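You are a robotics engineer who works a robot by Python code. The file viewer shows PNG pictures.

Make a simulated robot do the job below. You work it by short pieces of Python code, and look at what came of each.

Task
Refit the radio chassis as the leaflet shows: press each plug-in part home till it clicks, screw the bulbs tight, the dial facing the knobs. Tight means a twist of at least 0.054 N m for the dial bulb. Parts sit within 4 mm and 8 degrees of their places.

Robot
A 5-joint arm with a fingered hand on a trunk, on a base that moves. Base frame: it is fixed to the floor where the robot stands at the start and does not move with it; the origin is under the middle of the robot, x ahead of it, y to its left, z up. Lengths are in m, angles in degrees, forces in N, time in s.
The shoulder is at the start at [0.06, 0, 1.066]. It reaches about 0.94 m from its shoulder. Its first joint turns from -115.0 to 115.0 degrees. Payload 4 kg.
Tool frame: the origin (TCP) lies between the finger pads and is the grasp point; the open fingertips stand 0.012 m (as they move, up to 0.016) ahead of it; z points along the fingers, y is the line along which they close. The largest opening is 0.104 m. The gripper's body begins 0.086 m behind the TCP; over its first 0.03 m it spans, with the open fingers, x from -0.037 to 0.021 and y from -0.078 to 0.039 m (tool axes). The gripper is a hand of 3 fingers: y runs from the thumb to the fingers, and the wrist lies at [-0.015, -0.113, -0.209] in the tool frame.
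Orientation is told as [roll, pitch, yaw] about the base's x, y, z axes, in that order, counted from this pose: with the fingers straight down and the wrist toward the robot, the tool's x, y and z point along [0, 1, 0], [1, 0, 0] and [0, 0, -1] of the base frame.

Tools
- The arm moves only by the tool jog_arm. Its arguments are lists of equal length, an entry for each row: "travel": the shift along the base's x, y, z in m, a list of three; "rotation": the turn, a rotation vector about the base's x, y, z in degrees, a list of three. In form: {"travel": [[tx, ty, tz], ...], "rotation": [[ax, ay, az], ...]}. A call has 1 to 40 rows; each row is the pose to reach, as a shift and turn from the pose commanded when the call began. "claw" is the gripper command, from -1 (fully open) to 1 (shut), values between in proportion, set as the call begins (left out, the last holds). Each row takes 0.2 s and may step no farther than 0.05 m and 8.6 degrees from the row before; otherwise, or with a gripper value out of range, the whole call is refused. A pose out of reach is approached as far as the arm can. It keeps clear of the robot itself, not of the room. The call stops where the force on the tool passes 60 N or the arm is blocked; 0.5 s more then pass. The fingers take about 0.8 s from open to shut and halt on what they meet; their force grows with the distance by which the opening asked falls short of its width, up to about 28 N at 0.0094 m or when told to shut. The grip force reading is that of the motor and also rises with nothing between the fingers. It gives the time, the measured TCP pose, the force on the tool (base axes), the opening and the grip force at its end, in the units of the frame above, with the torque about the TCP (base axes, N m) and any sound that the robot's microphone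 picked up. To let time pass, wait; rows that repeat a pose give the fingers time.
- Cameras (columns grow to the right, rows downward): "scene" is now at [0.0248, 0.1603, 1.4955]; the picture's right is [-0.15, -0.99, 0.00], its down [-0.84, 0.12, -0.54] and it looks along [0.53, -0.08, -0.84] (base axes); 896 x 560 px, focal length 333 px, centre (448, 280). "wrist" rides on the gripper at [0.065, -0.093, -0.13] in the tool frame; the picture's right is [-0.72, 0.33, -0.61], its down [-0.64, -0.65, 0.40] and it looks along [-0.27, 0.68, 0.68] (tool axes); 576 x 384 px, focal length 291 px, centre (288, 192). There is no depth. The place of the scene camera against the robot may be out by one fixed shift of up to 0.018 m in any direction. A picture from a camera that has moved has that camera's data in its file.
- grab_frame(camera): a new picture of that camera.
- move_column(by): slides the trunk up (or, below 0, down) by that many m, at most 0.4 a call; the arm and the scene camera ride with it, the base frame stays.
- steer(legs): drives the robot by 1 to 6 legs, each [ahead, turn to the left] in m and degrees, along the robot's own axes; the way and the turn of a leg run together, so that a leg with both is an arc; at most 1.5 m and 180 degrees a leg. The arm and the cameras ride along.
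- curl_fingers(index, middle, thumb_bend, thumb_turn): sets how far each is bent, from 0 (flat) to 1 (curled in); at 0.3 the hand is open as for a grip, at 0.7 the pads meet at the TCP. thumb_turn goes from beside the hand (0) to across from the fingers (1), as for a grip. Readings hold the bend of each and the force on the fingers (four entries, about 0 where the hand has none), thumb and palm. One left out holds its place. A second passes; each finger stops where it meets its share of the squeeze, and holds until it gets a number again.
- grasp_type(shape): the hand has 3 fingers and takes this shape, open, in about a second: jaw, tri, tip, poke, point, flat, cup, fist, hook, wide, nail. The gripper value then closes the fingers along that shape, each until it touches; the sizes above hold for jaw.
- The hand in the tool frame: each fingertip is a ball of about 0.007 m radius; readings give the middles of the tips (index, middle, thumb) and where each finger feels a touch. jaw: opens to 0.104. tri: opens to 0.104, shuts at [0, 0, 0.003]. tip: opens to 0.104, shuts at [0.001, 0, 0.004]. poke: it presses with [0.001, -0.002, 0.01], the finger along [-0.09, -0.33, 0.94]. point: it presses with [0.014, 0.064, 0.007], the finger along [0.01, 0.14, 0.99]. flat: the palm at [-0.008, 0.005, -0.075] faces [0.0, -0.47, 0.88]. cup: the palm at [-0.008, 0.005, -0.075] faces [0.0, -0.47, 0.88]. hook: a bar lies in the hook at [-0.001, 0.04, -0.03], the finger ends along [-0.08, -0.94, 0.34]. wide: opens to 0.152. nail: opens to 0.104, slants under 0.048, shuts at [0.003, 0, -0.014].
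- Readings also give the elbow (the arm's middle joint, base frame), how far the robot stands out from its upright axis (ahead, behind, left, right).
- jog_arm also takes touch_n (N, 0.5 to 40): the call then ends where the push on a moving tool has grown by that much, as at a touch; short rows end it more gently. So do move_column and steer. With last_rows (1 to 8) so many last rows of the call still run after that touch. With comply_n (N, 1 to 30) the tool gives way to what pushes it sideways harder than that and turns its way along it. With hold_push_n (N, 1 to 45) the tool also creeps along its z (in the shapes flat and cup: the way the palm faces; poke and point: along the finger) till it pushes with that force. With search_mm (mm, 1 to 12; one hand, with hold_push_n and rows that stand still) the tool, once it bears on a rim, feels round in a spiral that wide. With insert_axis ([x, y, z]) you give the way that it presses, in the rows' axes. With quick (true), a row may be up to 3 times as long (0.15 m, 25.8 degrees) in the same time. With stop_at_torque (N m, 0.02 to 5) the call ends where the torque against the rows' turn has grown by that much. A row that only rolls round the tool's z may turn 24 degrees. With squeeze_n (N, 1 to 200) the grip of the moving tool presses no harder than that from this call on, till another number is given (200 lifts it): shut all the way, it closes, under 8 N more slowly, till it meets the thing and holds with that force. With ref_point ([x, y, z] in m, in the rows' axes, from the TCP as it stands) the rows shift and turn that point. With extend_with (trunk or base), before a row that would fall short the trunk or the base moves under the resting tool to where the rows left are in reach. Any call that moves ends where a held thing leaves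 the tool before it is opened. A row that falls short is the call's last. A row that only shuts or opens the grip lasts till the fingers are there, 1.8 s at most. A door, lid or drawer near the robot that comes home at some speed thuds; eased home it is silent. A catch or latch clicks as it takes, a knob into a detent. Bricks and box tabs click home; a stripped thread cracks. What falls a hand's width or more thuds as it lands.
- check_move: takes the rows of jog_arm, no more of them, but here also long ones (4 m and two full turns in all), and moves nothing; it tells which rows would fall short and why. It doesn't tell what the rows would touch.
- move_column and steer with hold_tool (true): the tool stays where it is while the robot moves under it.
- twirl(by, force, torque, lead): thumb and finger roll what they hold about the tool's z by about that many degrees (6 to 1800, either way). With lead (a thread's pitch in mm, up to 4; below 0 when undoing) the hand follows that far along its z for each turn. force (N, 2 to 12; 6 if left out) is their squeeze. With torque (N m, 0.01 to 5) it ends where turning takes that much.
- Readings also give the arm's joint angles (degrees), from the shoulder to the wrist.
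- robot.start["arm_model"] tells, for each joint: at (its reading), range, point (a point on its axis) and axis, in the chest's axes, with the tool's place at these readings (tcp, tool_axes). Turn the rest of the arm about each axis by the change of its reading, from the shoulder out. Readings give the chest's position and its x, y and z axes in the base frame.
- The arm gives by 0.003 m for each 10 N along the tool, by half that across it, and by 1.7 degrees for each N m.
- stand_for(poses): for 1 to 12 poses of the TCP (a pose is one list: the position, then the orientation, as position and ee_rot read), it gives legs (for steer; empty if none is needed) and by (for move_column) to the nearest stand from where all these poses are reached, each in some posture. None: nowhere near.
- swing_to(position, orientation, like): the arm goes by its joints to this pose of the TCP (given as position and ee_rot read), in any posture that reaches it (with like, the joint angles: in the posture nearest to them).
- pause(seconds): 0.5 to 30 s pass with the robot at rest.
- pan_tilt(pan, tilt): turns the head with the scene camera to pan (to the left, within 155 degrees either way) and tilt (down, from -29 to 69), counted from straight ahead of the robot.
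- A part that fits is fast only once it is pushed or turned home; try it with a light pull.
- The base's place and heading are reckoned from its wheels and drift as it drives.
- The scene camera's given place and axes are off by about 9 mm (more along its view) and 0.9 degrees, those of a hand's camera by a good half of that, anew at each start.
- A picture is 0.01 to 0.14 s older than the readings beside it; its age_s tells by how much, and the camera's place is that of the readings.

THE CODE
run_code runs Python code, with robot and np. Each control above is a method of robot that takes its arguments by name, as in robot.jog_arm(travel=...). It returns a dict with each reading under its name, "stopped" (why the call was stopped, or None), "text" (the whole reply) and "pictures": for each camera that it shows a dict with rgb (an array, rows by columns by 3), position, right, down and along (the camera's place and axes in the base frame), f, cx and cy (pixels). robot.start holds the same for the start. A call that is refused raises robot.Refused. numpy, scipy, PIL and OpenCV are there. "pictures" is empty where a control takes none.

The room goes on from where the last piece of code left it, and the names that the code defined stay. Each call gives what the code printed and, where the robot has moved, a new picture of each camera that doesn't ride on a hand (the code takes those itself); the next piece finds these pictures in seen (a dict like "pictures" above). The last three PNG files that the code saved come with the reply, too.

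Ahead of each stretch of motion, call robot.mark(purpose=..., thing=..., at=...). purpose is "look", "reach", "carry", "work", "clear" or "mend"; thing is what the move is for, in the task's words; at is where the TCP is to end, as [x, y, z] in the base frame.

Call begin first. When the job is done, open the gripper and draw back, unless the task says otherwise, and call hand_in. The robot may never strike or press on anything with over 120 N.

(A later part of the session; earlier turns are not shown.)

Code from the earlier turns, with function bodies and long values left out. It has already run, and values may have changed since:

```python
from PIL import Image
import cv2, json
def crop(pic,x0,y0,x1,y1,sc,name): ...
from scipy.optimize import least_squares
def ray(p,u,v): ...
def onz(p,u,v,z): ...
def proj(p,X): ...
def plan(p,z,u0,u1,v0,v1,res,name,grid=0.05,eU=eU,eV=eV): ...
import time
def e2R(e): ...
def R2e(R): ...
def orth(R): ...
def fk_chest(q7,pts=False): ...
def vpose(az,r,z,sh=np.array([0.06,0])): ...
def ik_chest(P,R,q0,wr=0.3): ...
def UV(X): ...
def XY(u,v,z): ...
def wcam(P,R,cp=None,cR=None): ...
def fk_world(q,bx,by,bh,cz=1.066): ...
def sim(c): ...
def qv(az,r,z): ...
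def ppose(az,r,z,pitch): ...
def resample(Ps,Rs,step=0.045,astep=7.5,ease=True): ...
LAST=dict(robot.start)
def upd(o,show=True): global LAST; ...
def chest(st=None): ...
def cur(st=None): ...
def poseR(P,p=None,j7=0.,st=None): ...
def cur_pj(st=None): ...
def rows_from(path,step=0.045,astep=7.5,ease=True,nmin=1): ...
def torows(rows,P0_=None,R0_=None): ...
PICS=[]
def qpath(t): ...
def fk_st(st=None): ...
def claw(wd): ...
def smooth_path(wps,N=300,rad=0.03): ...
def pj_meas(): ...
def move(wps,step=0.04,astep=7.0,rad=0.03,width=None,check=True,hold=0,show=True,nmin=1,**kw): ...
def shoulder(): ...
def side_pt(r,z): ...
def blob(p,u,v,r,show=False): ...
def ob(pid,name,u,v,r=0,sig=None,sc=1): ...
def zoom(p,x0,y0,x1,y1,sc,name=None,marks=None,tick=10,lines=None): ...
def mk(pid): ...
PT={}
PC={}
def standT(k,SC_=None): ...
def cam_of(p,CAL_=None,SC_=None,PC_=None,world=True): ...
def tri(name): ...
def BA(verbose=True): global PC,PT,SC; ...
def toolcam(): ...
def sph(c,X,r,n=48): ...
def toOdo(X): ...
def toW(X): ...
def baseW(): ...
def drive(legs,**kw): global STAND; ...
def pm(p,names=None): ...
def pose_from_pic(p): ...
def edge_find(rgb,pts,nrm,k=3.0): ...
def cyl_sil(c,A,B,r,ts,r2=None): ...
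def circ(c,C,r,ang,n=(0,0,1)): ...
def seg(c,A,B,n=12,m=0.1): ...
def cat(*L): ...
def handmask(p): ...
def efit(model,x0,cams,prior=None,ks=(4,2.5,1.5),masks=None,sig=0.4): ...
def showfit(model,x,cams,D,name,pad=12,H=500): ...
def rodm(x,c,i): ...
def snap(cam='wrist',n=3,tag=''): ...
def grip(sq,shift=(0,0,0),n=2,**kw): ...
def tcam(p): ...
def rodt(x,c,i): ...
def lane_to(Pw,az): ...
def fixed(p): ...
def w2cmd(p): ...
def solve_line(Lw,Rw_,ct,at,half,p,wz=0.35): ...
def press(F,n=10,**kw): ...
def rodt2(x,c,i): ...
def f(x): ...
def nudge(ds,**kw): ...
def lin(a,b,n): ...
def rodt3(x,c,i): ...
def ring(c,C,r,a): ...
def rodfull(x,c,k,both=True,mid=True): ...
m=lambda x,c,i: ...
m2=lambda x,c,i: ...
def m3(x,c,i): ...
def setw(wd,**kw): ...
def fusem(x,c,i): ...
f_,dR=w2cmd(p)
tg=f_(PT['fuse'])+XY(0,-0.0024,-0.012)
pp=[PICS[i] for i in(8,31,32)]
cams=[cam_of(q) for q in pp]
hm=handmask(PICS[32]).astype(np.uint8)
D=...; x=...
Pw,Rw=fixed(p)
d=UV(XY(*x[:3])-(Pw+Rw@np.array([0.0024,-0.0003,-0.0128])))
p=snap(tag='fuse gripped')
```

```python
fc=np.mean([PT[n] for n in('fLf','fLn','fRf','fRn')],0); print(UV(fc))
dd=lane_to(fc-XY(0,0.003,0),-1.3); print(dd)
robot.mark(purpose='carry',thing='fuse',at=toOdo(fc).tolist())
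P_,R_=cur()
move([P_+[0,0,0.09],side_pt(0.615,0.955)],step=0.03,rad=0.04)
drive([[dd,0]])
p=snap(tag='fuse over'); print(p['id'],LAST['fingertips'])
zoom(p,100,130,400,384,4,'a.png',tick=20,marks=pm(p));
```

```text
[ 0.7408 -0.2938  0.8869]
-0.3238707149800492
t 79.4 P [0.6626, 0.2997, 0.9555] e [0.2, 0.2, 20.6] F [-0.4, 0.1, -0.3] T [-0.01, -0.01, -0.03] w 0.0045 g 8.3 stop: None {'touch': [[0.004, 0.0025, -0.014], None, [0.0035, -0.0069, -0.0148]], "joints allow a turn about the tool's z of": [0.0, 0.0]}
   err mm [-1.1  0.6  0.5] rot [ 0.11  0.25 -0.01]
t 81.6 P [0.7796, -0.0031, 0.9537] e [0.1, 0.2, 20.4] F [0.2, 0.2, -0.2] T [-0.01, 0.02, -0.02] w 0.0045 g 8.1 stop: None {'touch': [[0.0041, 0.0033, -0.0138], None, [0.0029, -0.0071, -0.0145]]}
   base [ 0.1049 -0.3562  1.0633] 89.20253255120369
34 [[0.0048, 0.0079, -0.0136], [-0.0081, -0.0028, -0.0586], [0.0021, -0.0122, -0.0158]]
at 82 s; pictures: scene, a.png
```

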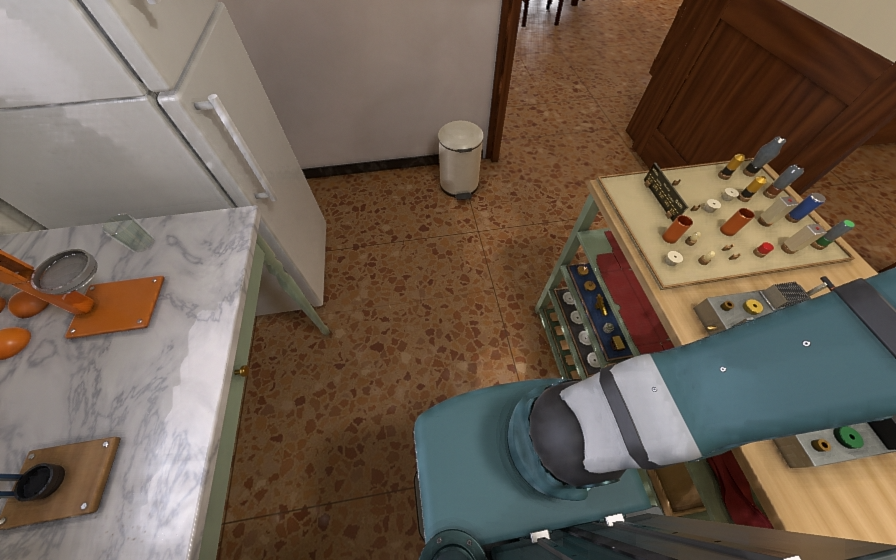

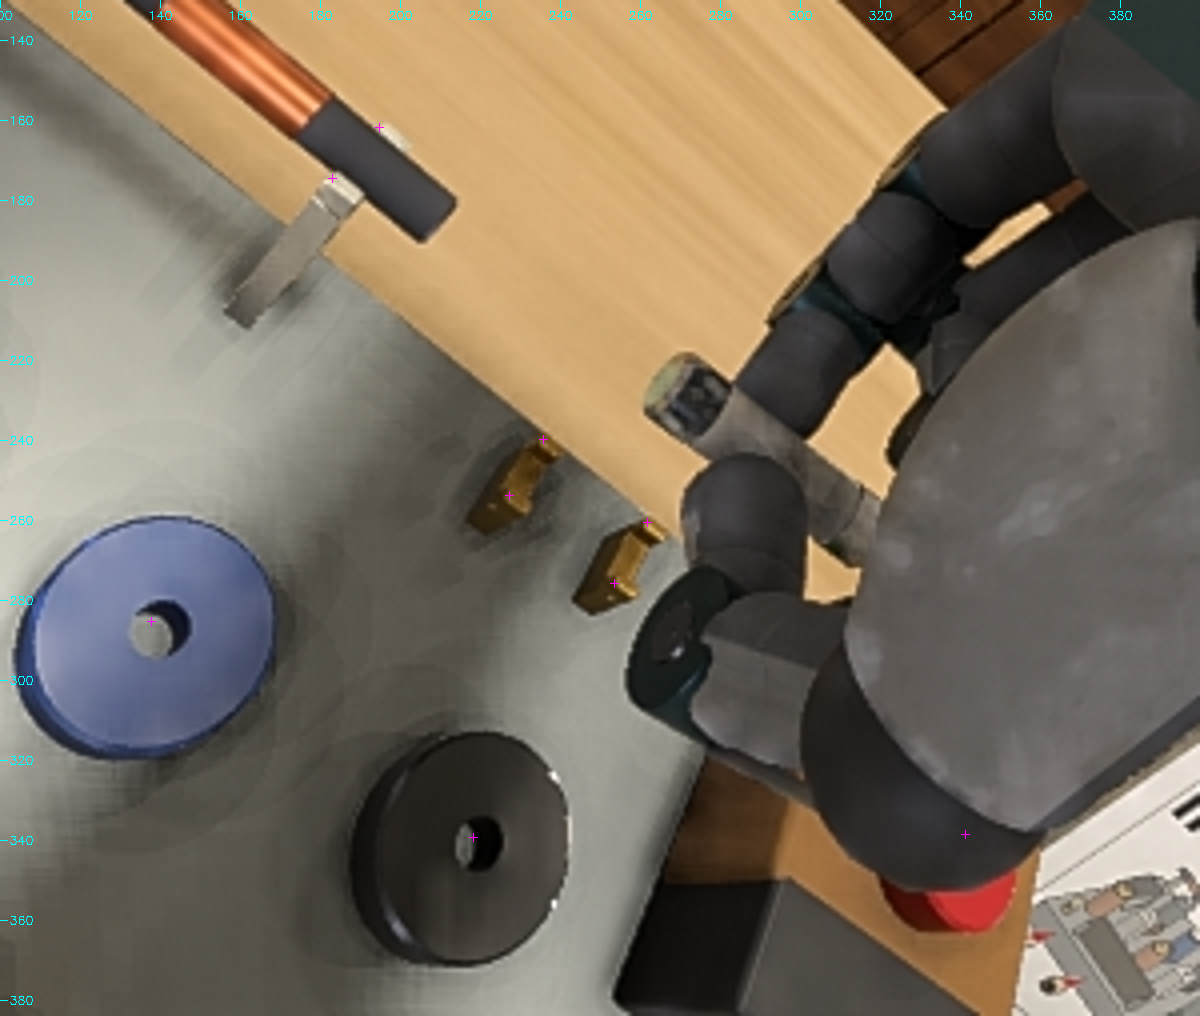

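```python
zoom(p,210,232,272,290,16,'a.png',tick=5)
def fuset(x,c,i):
    a=np.array([1,x[3],x[4]]); a/=np.linalg.norm(a); A=x[:3]+a*0.019; B=x[:3]-a*0.019
    return cat(cyl_sil(c,A,B,0.005,np.r_[np.linspace(0.03,0.3,7),np.linspace(0.68,0.85,5)]),circ(c,A,0.005,[120,140,160,180,200,220,240],a))
tc=tcam(p)
x,D=efit(fuset,[0.002,-0.002,-0.0144,0,0],[tc],[0.003,0.0006,0.0006,0.04,0.04],ks=(4,2.5,1.5)); showfit(fuset,x,[tc],D,'b.png',H=600); FT=x
```

```text
efit n 29 rms px 0.26 x [ 0.0021 -0.0016 -0.0146 -0.0392 -0.0007] sd mm [ 0.19  0.34  0.44 21.95 29.22]
at 82 s; pictures: a.png, b.png
```

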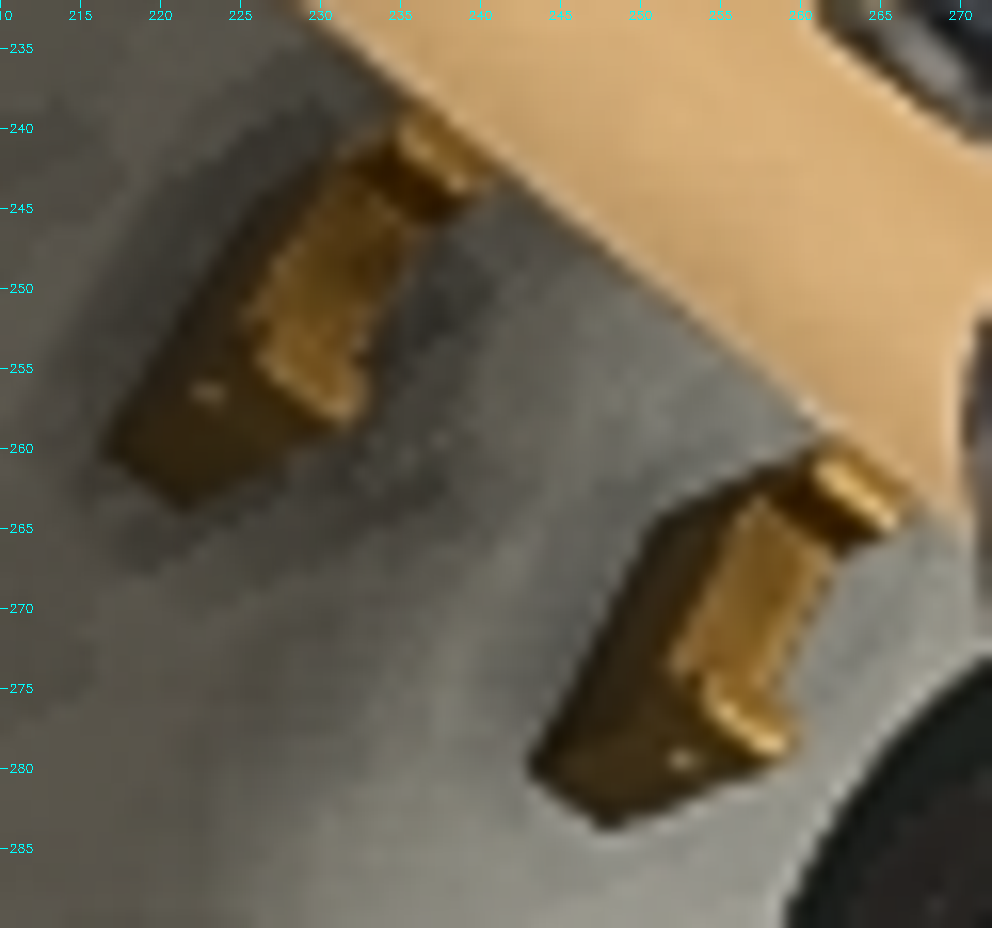

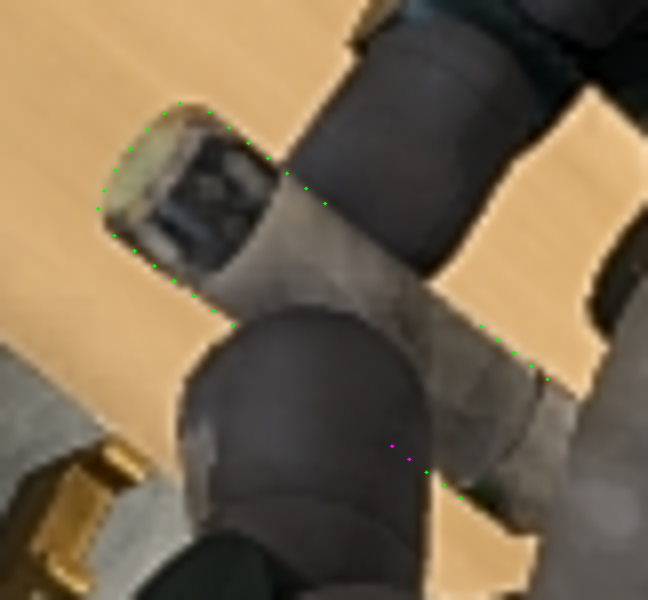

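```python
for n,(u,v) in dict(fLf=(237.6,241.3),fLn=(229.6,255.4),fRf=(263.8,262.4),fRn=(256.9,276.6)).items(): ob(34,n,u,v,sig=0.35)
for n,(x_,y_) in dict(BLU=(161,628),BLK=(480,843),pRn=(343,186)).items(): ob(34,n,100+x_/4,130+y_/4,sig=0.4)
t0=time.time(); sd=BA(False); print(time.time()-t0,baseW())
fc=np.mean([PT[n] for n in('fLf','fLn','fRf','fRn')],0); print(UV(fc),[UV(PT[n]) for n in('fLf','fLn','fRf','fRn','BLK')])
d_=ray(tc,267,289); print('knuckle',tc['position']+d_*(0.012-tc['position'][0])/d_[0])
f_,dR=w2cmd(p); tg=f_(fc); tg=tg-poseR(tg)@FT[:3]
move([tg+[0,0,0.04],tg+[0,0,0.012]],step=0.022,rad=0.02)
p=snap(tag='fuse just over'); print(p['id'],LAST['fingertips'])
zoom(p,200,190,340,320,8,'a.png',tick=10,marks=pm(p));
```

```text
4.730881214141846 (array([ 0.1051, -0.3559,  1.0633]), np.float64(89.33626115914586))
[ 0.7411 -0.2943  0.8867] [array([ 0.7485, -0.2803,  0.8867]), array([ 0.7345, -0.2802,  0.8867]), array([ 0.7477, -0.3084,  0.8867]), array([ 0.7338, -0.3082,  0.8867]), array([ 0.6827, -0.3058,  0.8815])]
knuckle [ 0.012  -0.0365 -0.0264]
t 83.3 P [0.803, -0.0032, 0.8859] e [0.1, -0.2, 19.8] F [0.4, -0.8, 0.1] T [0.01, -0.02, -0.01] w 0.0045 g 8.5 stop: None {'touch': [[0.0039, 0.0032, -0.0143], None, [0.0034, -0.0071, -0.0147]], "joints allow a turn about the tool's z of": [0.0, 0.0]}
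   err mm [-0.3  0.7  1.8] rot [ 0.2  -0.14  0.07]
35 [[0.0035, 0.0064, -0.0142], [-0.0081, -0.0028, -0.0586], [0.0021, -0.0122, -0.0158]]
at 83 s; pictures: scene, a.png
```

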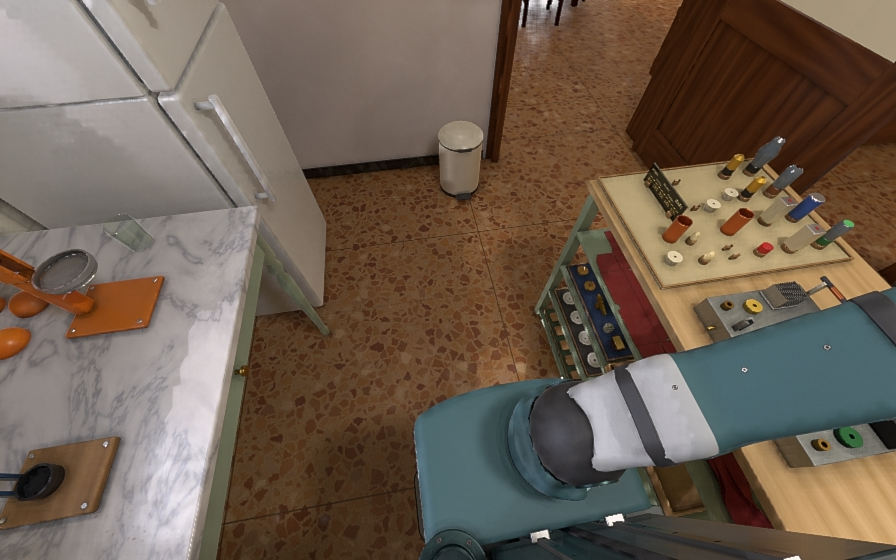

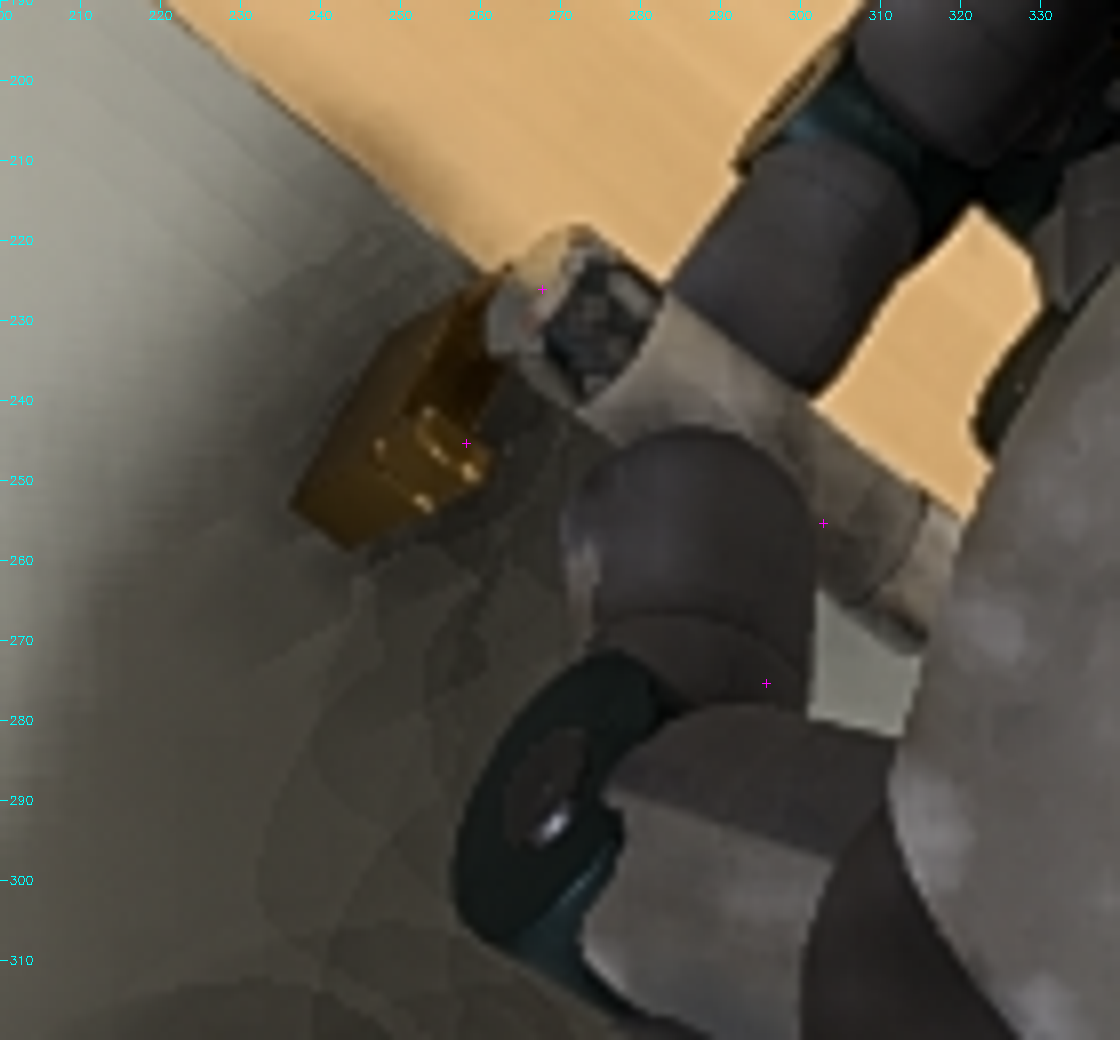

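```python
ob(35,'fLn',257.6,245.6,sig=0.5); sd=BA(False)
fc=np.mean([PT[n] for n in('fLf','fLn','fRf','fRn')],0)
Pw,Rw=fixed(p); d=UV(fc-(Pw+Rw@FT[:3])); print(d*1000)
robot.mark(purpose='work',thing='fuse: press into its clips',at=(cur()[0]+XY(*d)).tolist())
o=nudge(lin((0,0,0),(d[0],d[1],-0.006),2)+lin((d[0],d[1],-0.006),(d[0],d[1],d[2]-0.004),9),touch_n=3)
print(o['finger forces'],o['fingertips'])
p=snap(tag='fuse seated?'); print(p['id'],UV(fixed(p)[0]))
zoom(p,200,190,340,320,8,'a.png',tick=10,marks=pm(p));
```

```text
[  0.5187   0.2732 -11.0356]
t 84.6 P [0.8041, -0.0015, 0.878] e [0.1, -0.3, 19.8] F [-2.4, 0.1, -0.1] T [0.01, -0.04, -0.01] w 0.0041 g 8.1 stop: stopped in row 4: the force on the tool changed by as much as was asked; the commanded pose now lies on the row's line, as far along as the tool got {'touch': [[0.004, 0.0019, -0.0145], None, [0.0026, -0.006, -0.0157]], "joints allow a turn about the tool's z of": [0.0, 0.0], 'stopped in row 4': "the force on the tool changed by as much as was asked; the commanded pose now lies on the row's line, as far along as the tool got"}
[6.2, 0.0, 0.0, 0.1, 8.2, 0.1] [[0.0035, 0.0064, -0.0142], [-0.0081, -0.0028, -0.0586], [0.003, -0.0131, -0.0145]]
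36 [ 0.7455 -0.2968  0.8771]
at 85 s; pictures: scene, a.png
```

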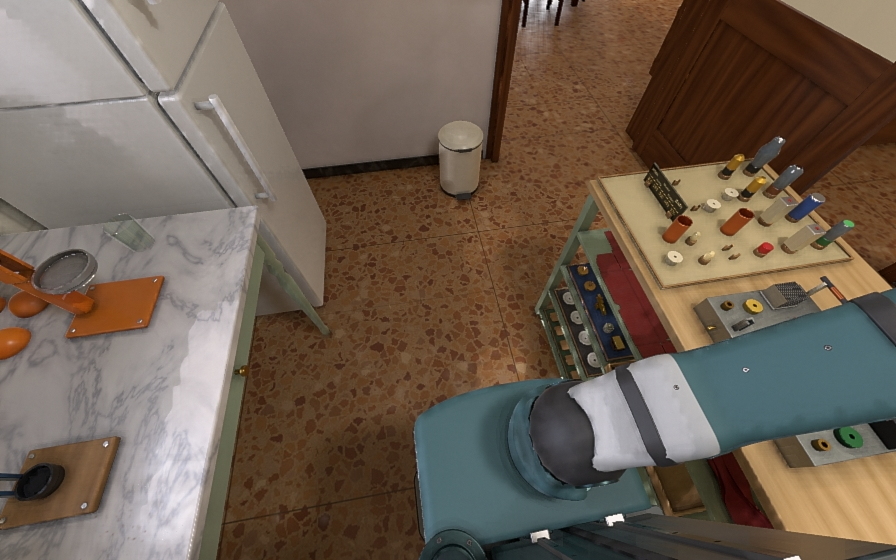

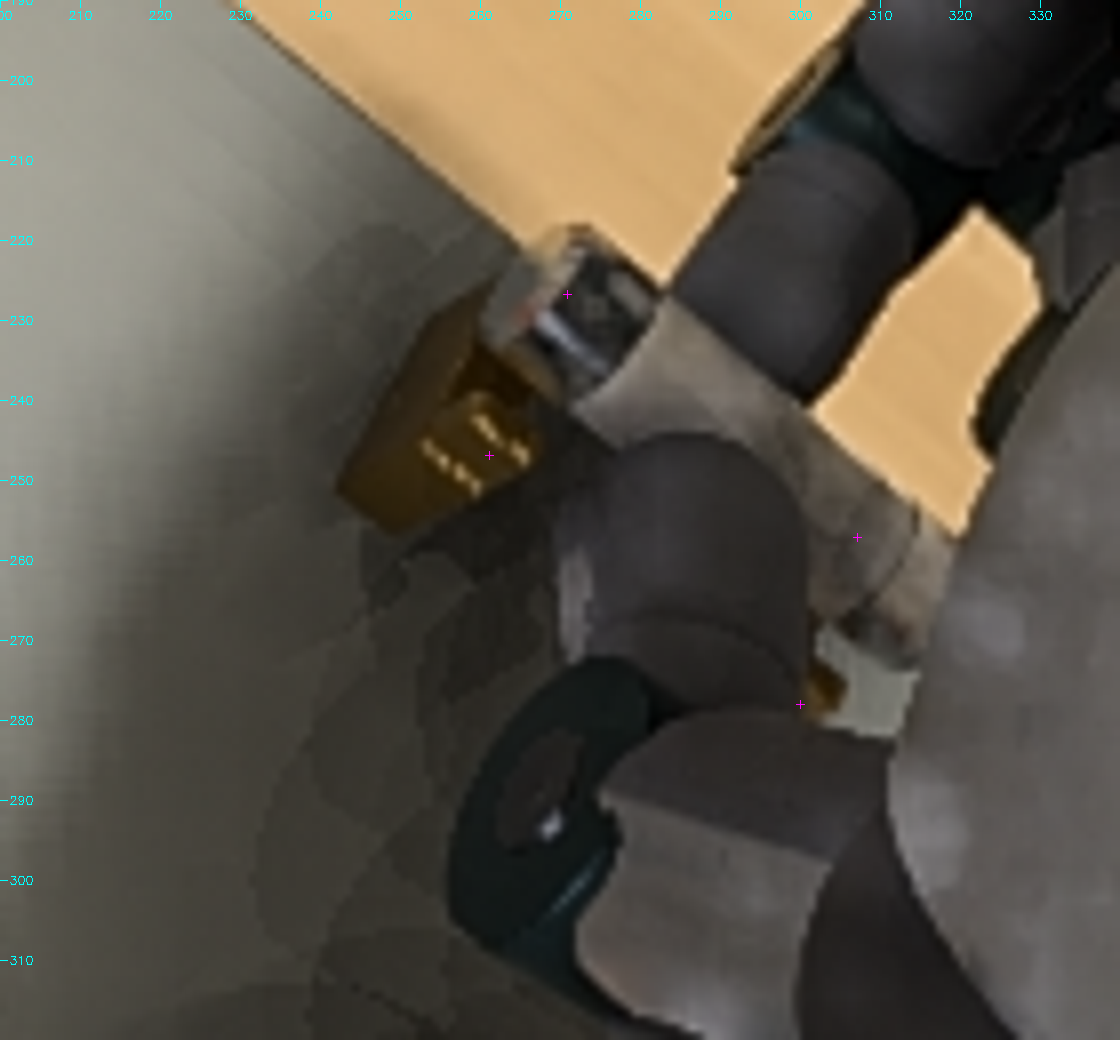

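```python
def local_fix(p,pairs,sig_p=0.002):
    """shift of the camera (world) that fits the picked points; pairs: [(world point, (u,v))]"""
    PC.pop(p['id'],None); c=cam_of(p)
    def f(d):
        c2=dict(c); c2['position']=c['position']+d
        return np.r_[np.ravel([proj(c2,X)-uv for X,uv in pairs])/0.4,d/sig_p]
    s=least_squares(f,np.zeros(3),x_scale=0.001); PC[p['id']]=np.r_[s.x,0,0,0]; print('  local fix mm',UV(s.x)*1000,'res',(s.fun[:-3]*0.4).round(1))
local_fix(p,[(PT['fLn'],(263.3,244.2)),(PT['fRn'],(302.3,275.3))])
Pw,Rw=fixed(p); d=UV(fc-(Pw+Rw@FT[:3])); print(d*1000)
o=nudge([(-0.0015,0,-0.0005)]+lin((-0.0015,0,-0.0005),(-0.0018,0,-0.008),7),touch_n=4)
print(o['finger forces'],o['fingertips'])
p=snap(tag='fuse seated?'); print(p['id'],UV(fixed(p)[0]))
zoom(p,200,190,340,320,8,'a.png',tick=10,marks=pm(p));
```

```text
local fix mm [-1.2542 -0.0943 -1.3496] res [ 0.1 -0.1 -0.1  0.1]
[-1.3676  0.5343 -3.8394]
t 86.2 P [0.8032, -0.003, 0.8766] e [0.1, -0.2, 19.8] F [0.3, 1.1, 1.4] T [-0.01, -0.01, -0.01] w 0.0046 g 8.0 stop: stopped in row 5: the force on the tool changed by as much as was asked; the commanded pose now lies on the row's line, as far along as the tool got {'touch': [[0.0037, 0.0022, -0.0144], None, [0.0032, -0.0068, -0.0153]], "joints allow a turn about the tool's z of": [0.0, 0.0], 'stopped in row 5': "the force on the tool changed by as much as was asked; the commanded pose now lies on the row's line, as far along as the tool got"}
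[7.6, 0.1, 0.0, 0.0, 7.4, 0.0] [[0.0035, 0.0064, -0.0142], [-0.0081, -0.0028, -0.0586], [0.0031, -0.012, -0.0162]]
37 [ 0.7427 -0.2973  0.8764]
at 86 s; pictures: scene, a.png
```

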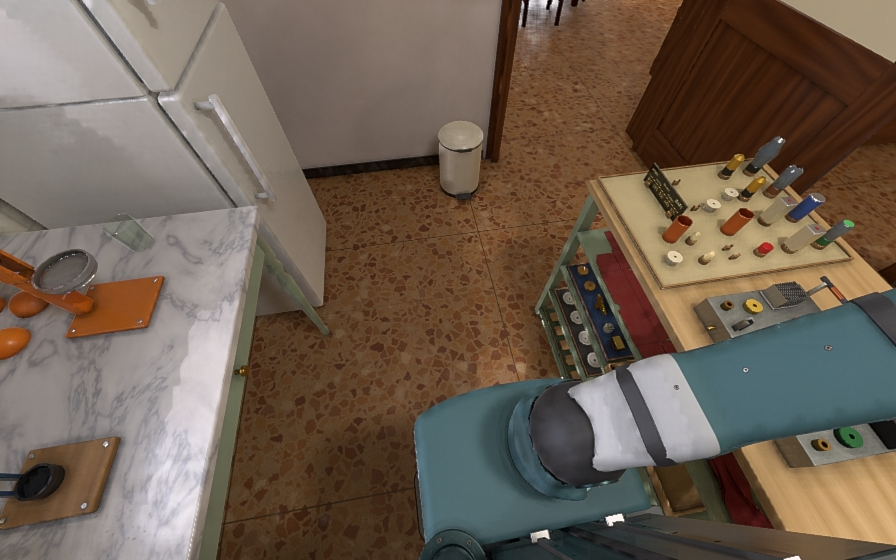

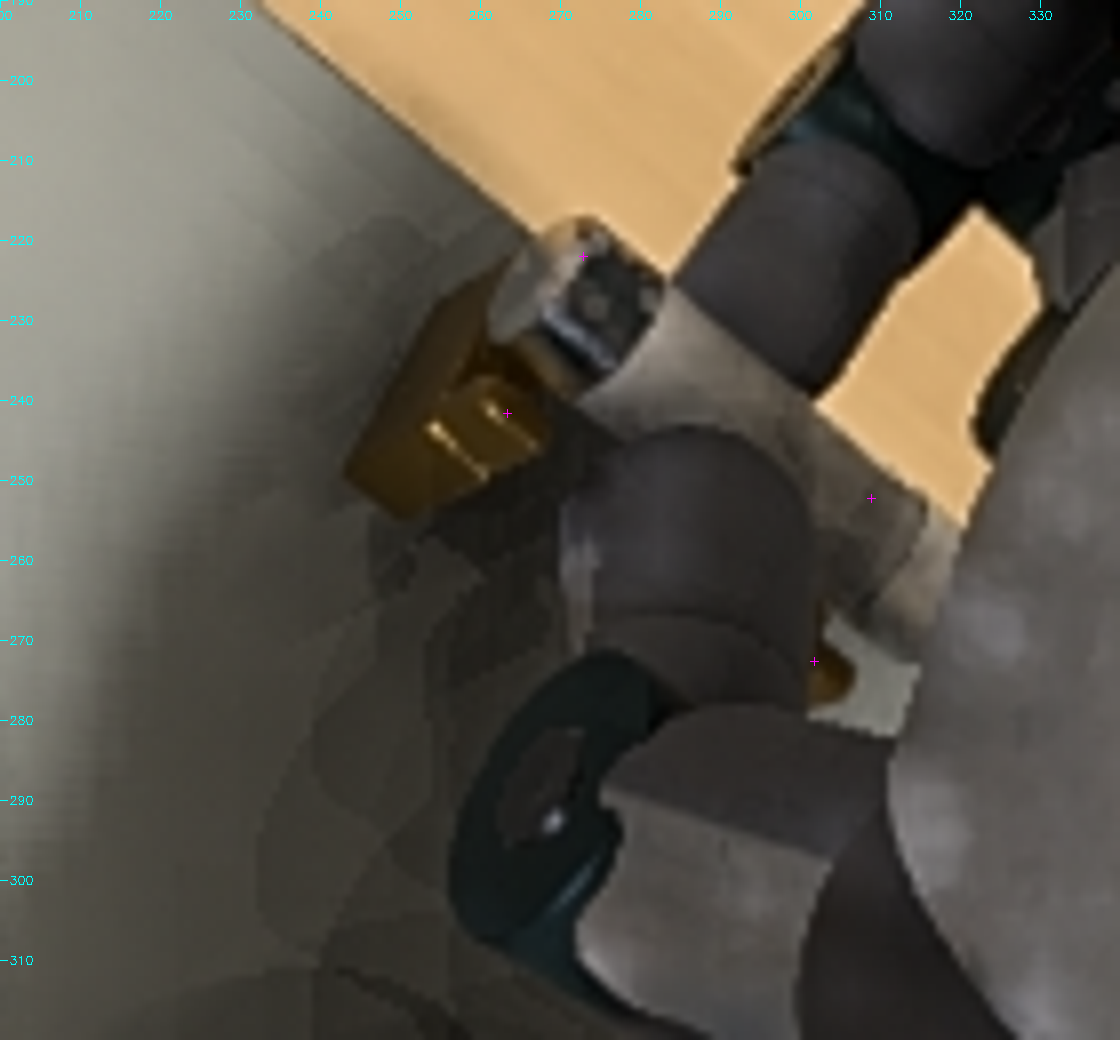

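```python
o=nudge([(0,0,0)]+lin((0,0,0),(0,0,-0.0075),10),touch_n=7,squeeze_n=13,claw=1)
print(o['finger forces'],o['fingertips'])
p=snap(tag='fuse seated?'); print(p['id'],UV(fixed(p)[0]))
zoom(p,200,190,340,320,8,'a.png',tick=10,marks=pm(p));
```

```text
t 88.6 P [0.8039, -0.0027, 0.8763] e [0.0, -0.1, 19.8] F [0.4, 1.0, 2.8] T [0.0, 0.0, -0.02] w 0.0035 g 13.0 stop: stopped in row 10: the force on the tool changed by as much as was asked; the commanded pose now lies on the row's line, as far along as the tool got {'touch': [[0.0055, 0.0031, -0.0138], None, [0.0029, -0.0071, -0.015]], "joints allow a turn about the tool's z of": [0.0, 0.0], 'stopped in row 10': "the force on the tool changed by as much as was asked; the commanded pose now lies on the row's line, as far along as the tool got"}
[13.1, 0.0, 0.0, 0.0, 12.8, 0.0] [[0.0066, 0.0067, -0.013], [-0.0081, -0.0028, -0.0586], [0.0031, -0.012, -0.0162]]
38 [ 0.7422 -0.2991  0.8747]
at 89 s; pictures: scene, a.png
```

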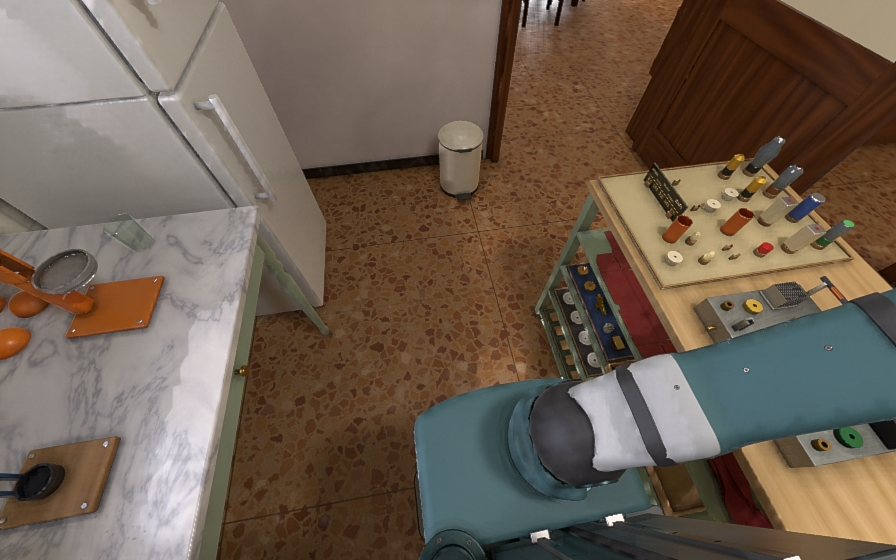

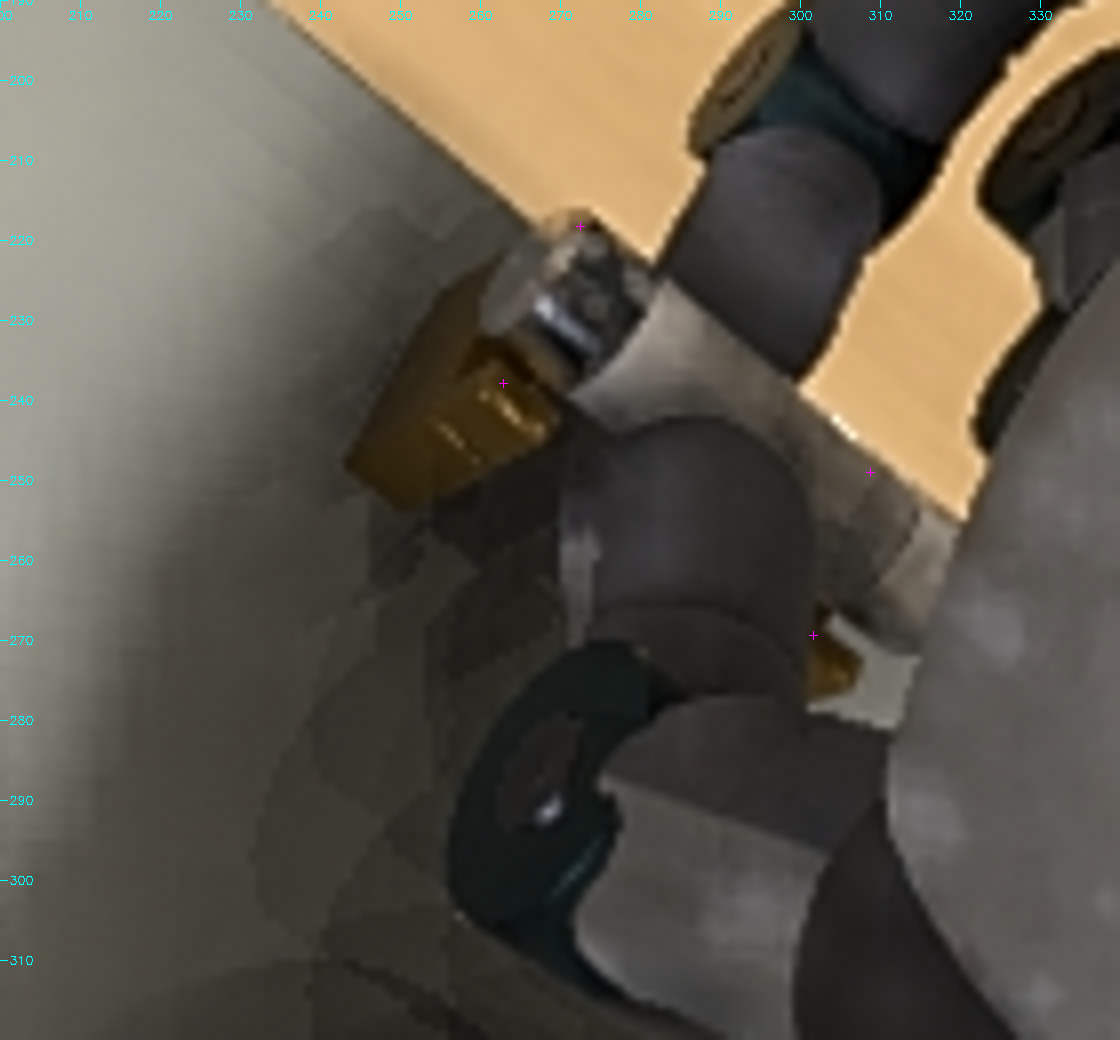

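```python
o=nudge(lin((0,0,0),(0,0,0.005),4)+[(0,0,0.005)]*2)
print(o['finger forces'],o['fingertips'])
p=snap(tag='fuse pull'); print(p['id'],UV(fixed(p)[0]))
zoom(p,200,190,340,320,8,'a.png',tick=10,marks=pm(p));
```

```text
t 90.3 P [0.8033, -0.0022, 0.8777] e [0.0, 0.0, 19.8] F [3.5, 1.9, -2.1] T [-0.03, 0.06, 0.0] w 0.0035 g 12.9 stop: None {'mean force': [3.42, 0.24, -1.01], 'touch': [[0.0029, 0.0027, -0.0138], None, [0.0034, -0.0064, -0.0147]], "joints allow a turn about the tool's z of": [0.0, 0.0]}
[15.5, 0.0, 0.0, 0.1, 11.5, 0.1] [[0.0037, 0.0073, -0.0146], [-0.0081, -0.0028, -0.0586], [0.0032, -0.0123, -0.0156]]
39 [ 0.7422 -0.2975  0.877 ]
at 90 s; pictures: scene, a.png
```

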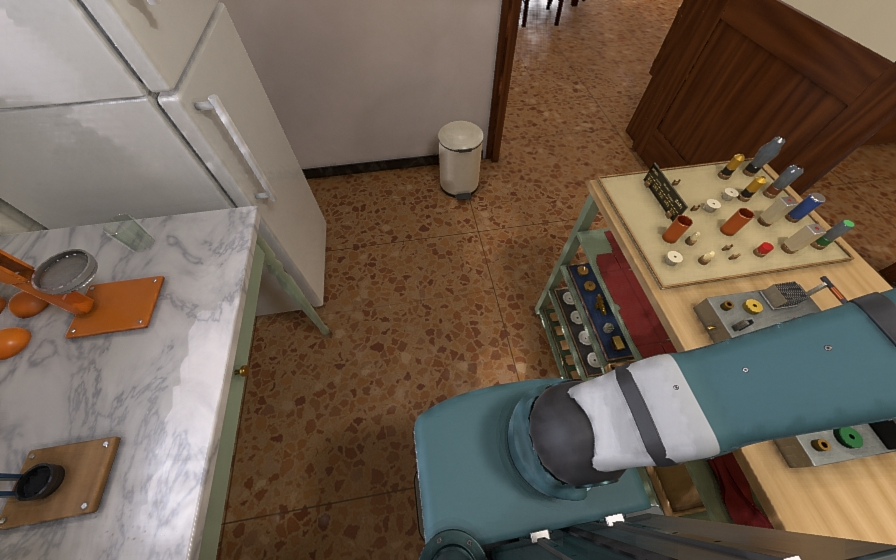

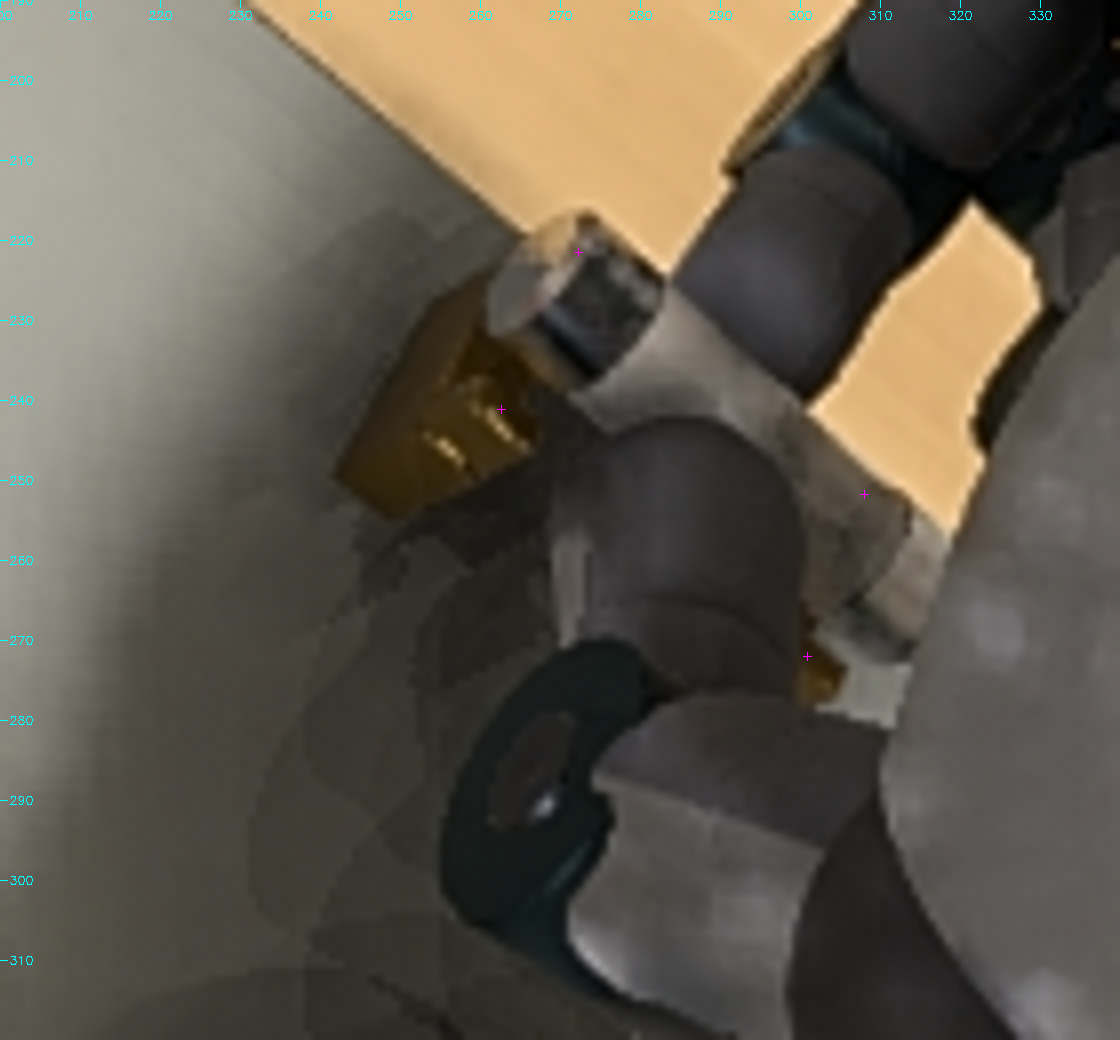

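```python
o=nudge(lin((0,0,0),(0.001,0,0.004),3)+[(0.001,0,0.004)]*2)
print(o['finger forces'],o['fingertips'])
p=snap(tag='fuse pull2'); print(p['id'],UV(fixed(p)[0]))
zoom(p,200,190,340,320,8,'a.png',tick=10,marks=pm(p));
```

```text
t 91.4 P [0.8046, -0.0029, 0.8829] e [0.0, 0.0, 19.8] F [0.5, -0.1, -0.2] T [0.02, -0.01, 0.0] w 0.003 g 13.1 stop: None {'mean force': [-0.06, -0.03, -0.28], 'touch': [[0.0044, 0.0019, -0.0139], None, [0.0028, -0.0071, -0.0147]], "joints allow a turn about the tool's z of": [0.0, 0.0]}
[12.5, 0.0, 0.0, 0.1, 12.6, 0.0] [[0.0037, 0.0056, -0.0139], [-0.0081, -0.0028, -0.0586], [0.0032, -0.0123, -0.0156]]
40 [ 0.7442 -0.2977  0.8826]
at 91 s; pictures: scene, a.png
```

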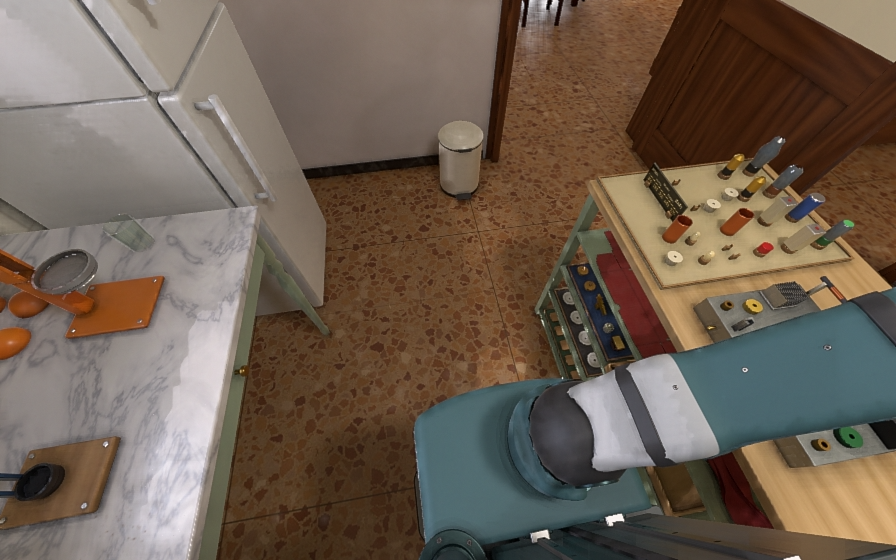

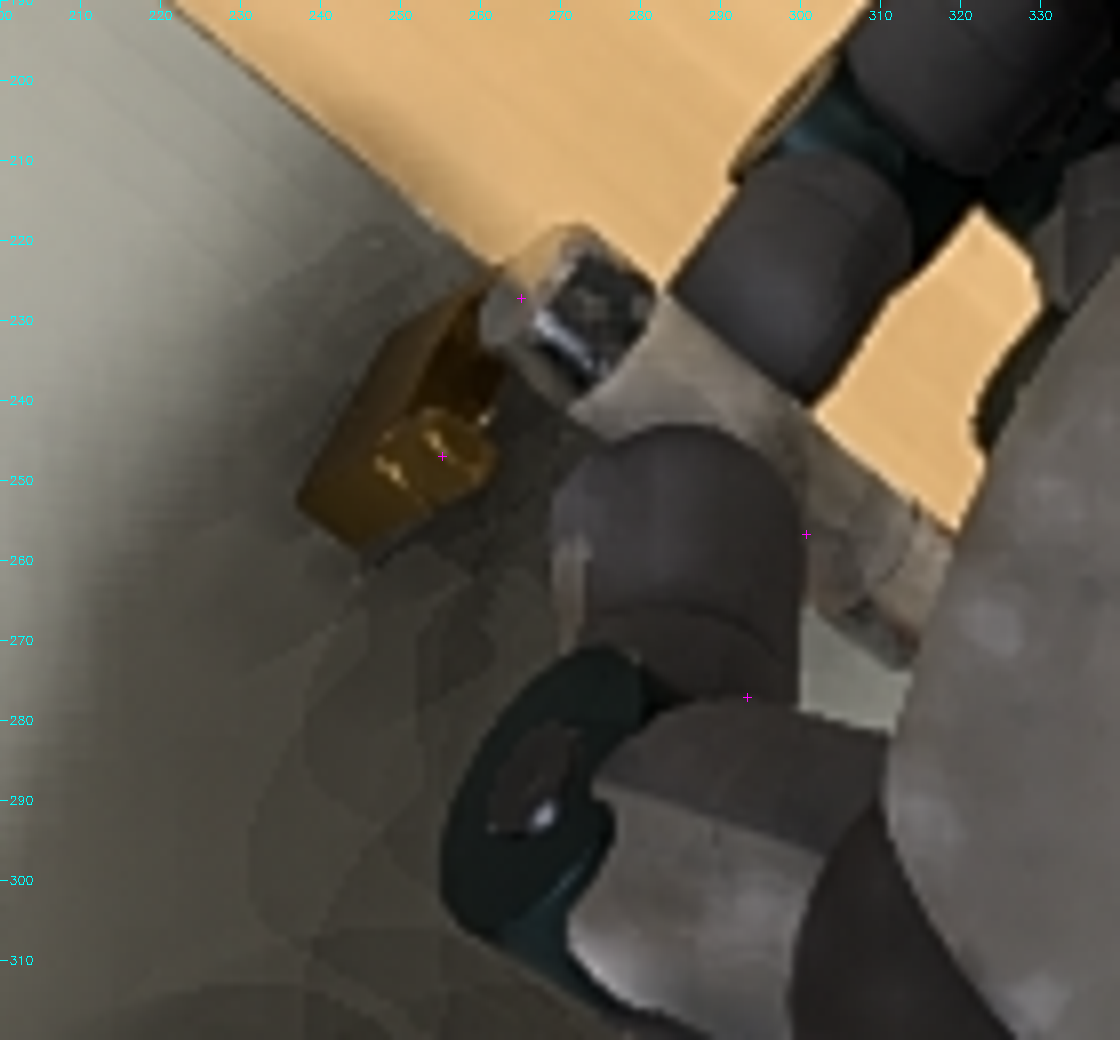

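```python
TC=np.radians(-1.45); cU=XY(np.cos(TC),np.sin(TC),0); cV=XY(-np.sin(TC),np.cos(TC),0); cZ=np.array([0,0,1.])
def box_lines(C,du,dv,z0,z1,eu=cU,ev=cV):
    Q=[C*[1,1,0]+a*du*eu+b*dv*ev for a,b in((-1,-1),(-1,1),(1,1),(1,-1))]
    L=[np.array([q+cZ*z for q in Q+Q[:1]]) for z in(z0,z1)]+[np.array([q+cZ*z0,q+cZ*z1]) for q in Q]
    return L
def clip_lines(C,zt,hp,half=0.0083,th=0.0025,wv=0.003,z0=0.869):
    return box_lines(C,half,wv,z0,zt-hp)+box_lines(C+cU*(half-th/2),th/2,wv,zt-hp,zt)+box_lines(C-cU*(half-th/2),th/2,wv,zt-hp,zt)
ims=[]
for pid in(17,19,21,34):
    c=cam_of(PICS[pid]); C=(PT['fLf']+PT['fLn'])/2; uv=proj(c,C-cZ*0.007)
    bx=(uv[0]-20,uv[1]-18,uv[0]+20,uv[1]+18)
    ims.append(np.vstack([zoom(c,*bx,11,tick=0,lines=[(proj(c,l),(0,255,255)) for l in clip_lines(C,C[2],0.004)]),zoom(c,*bx,11,tick=0)]))
Image.fromarray(np.hstack(ims)).save('a.png')
ims=[]
for pid in(36,37,38,39):
    ims.append(np.clip(zoom(PICS[pid],236,210,322,284,8,tick=0).astype(float)*1.7,0,255).astype(np.uint8))
Image.fromarray(np.vstack([np.hstack(ims[:2]),np.hstack(ims[2:])])).save('b.png')
```

```text
at 91 s; pictures: a.png, b.png
```

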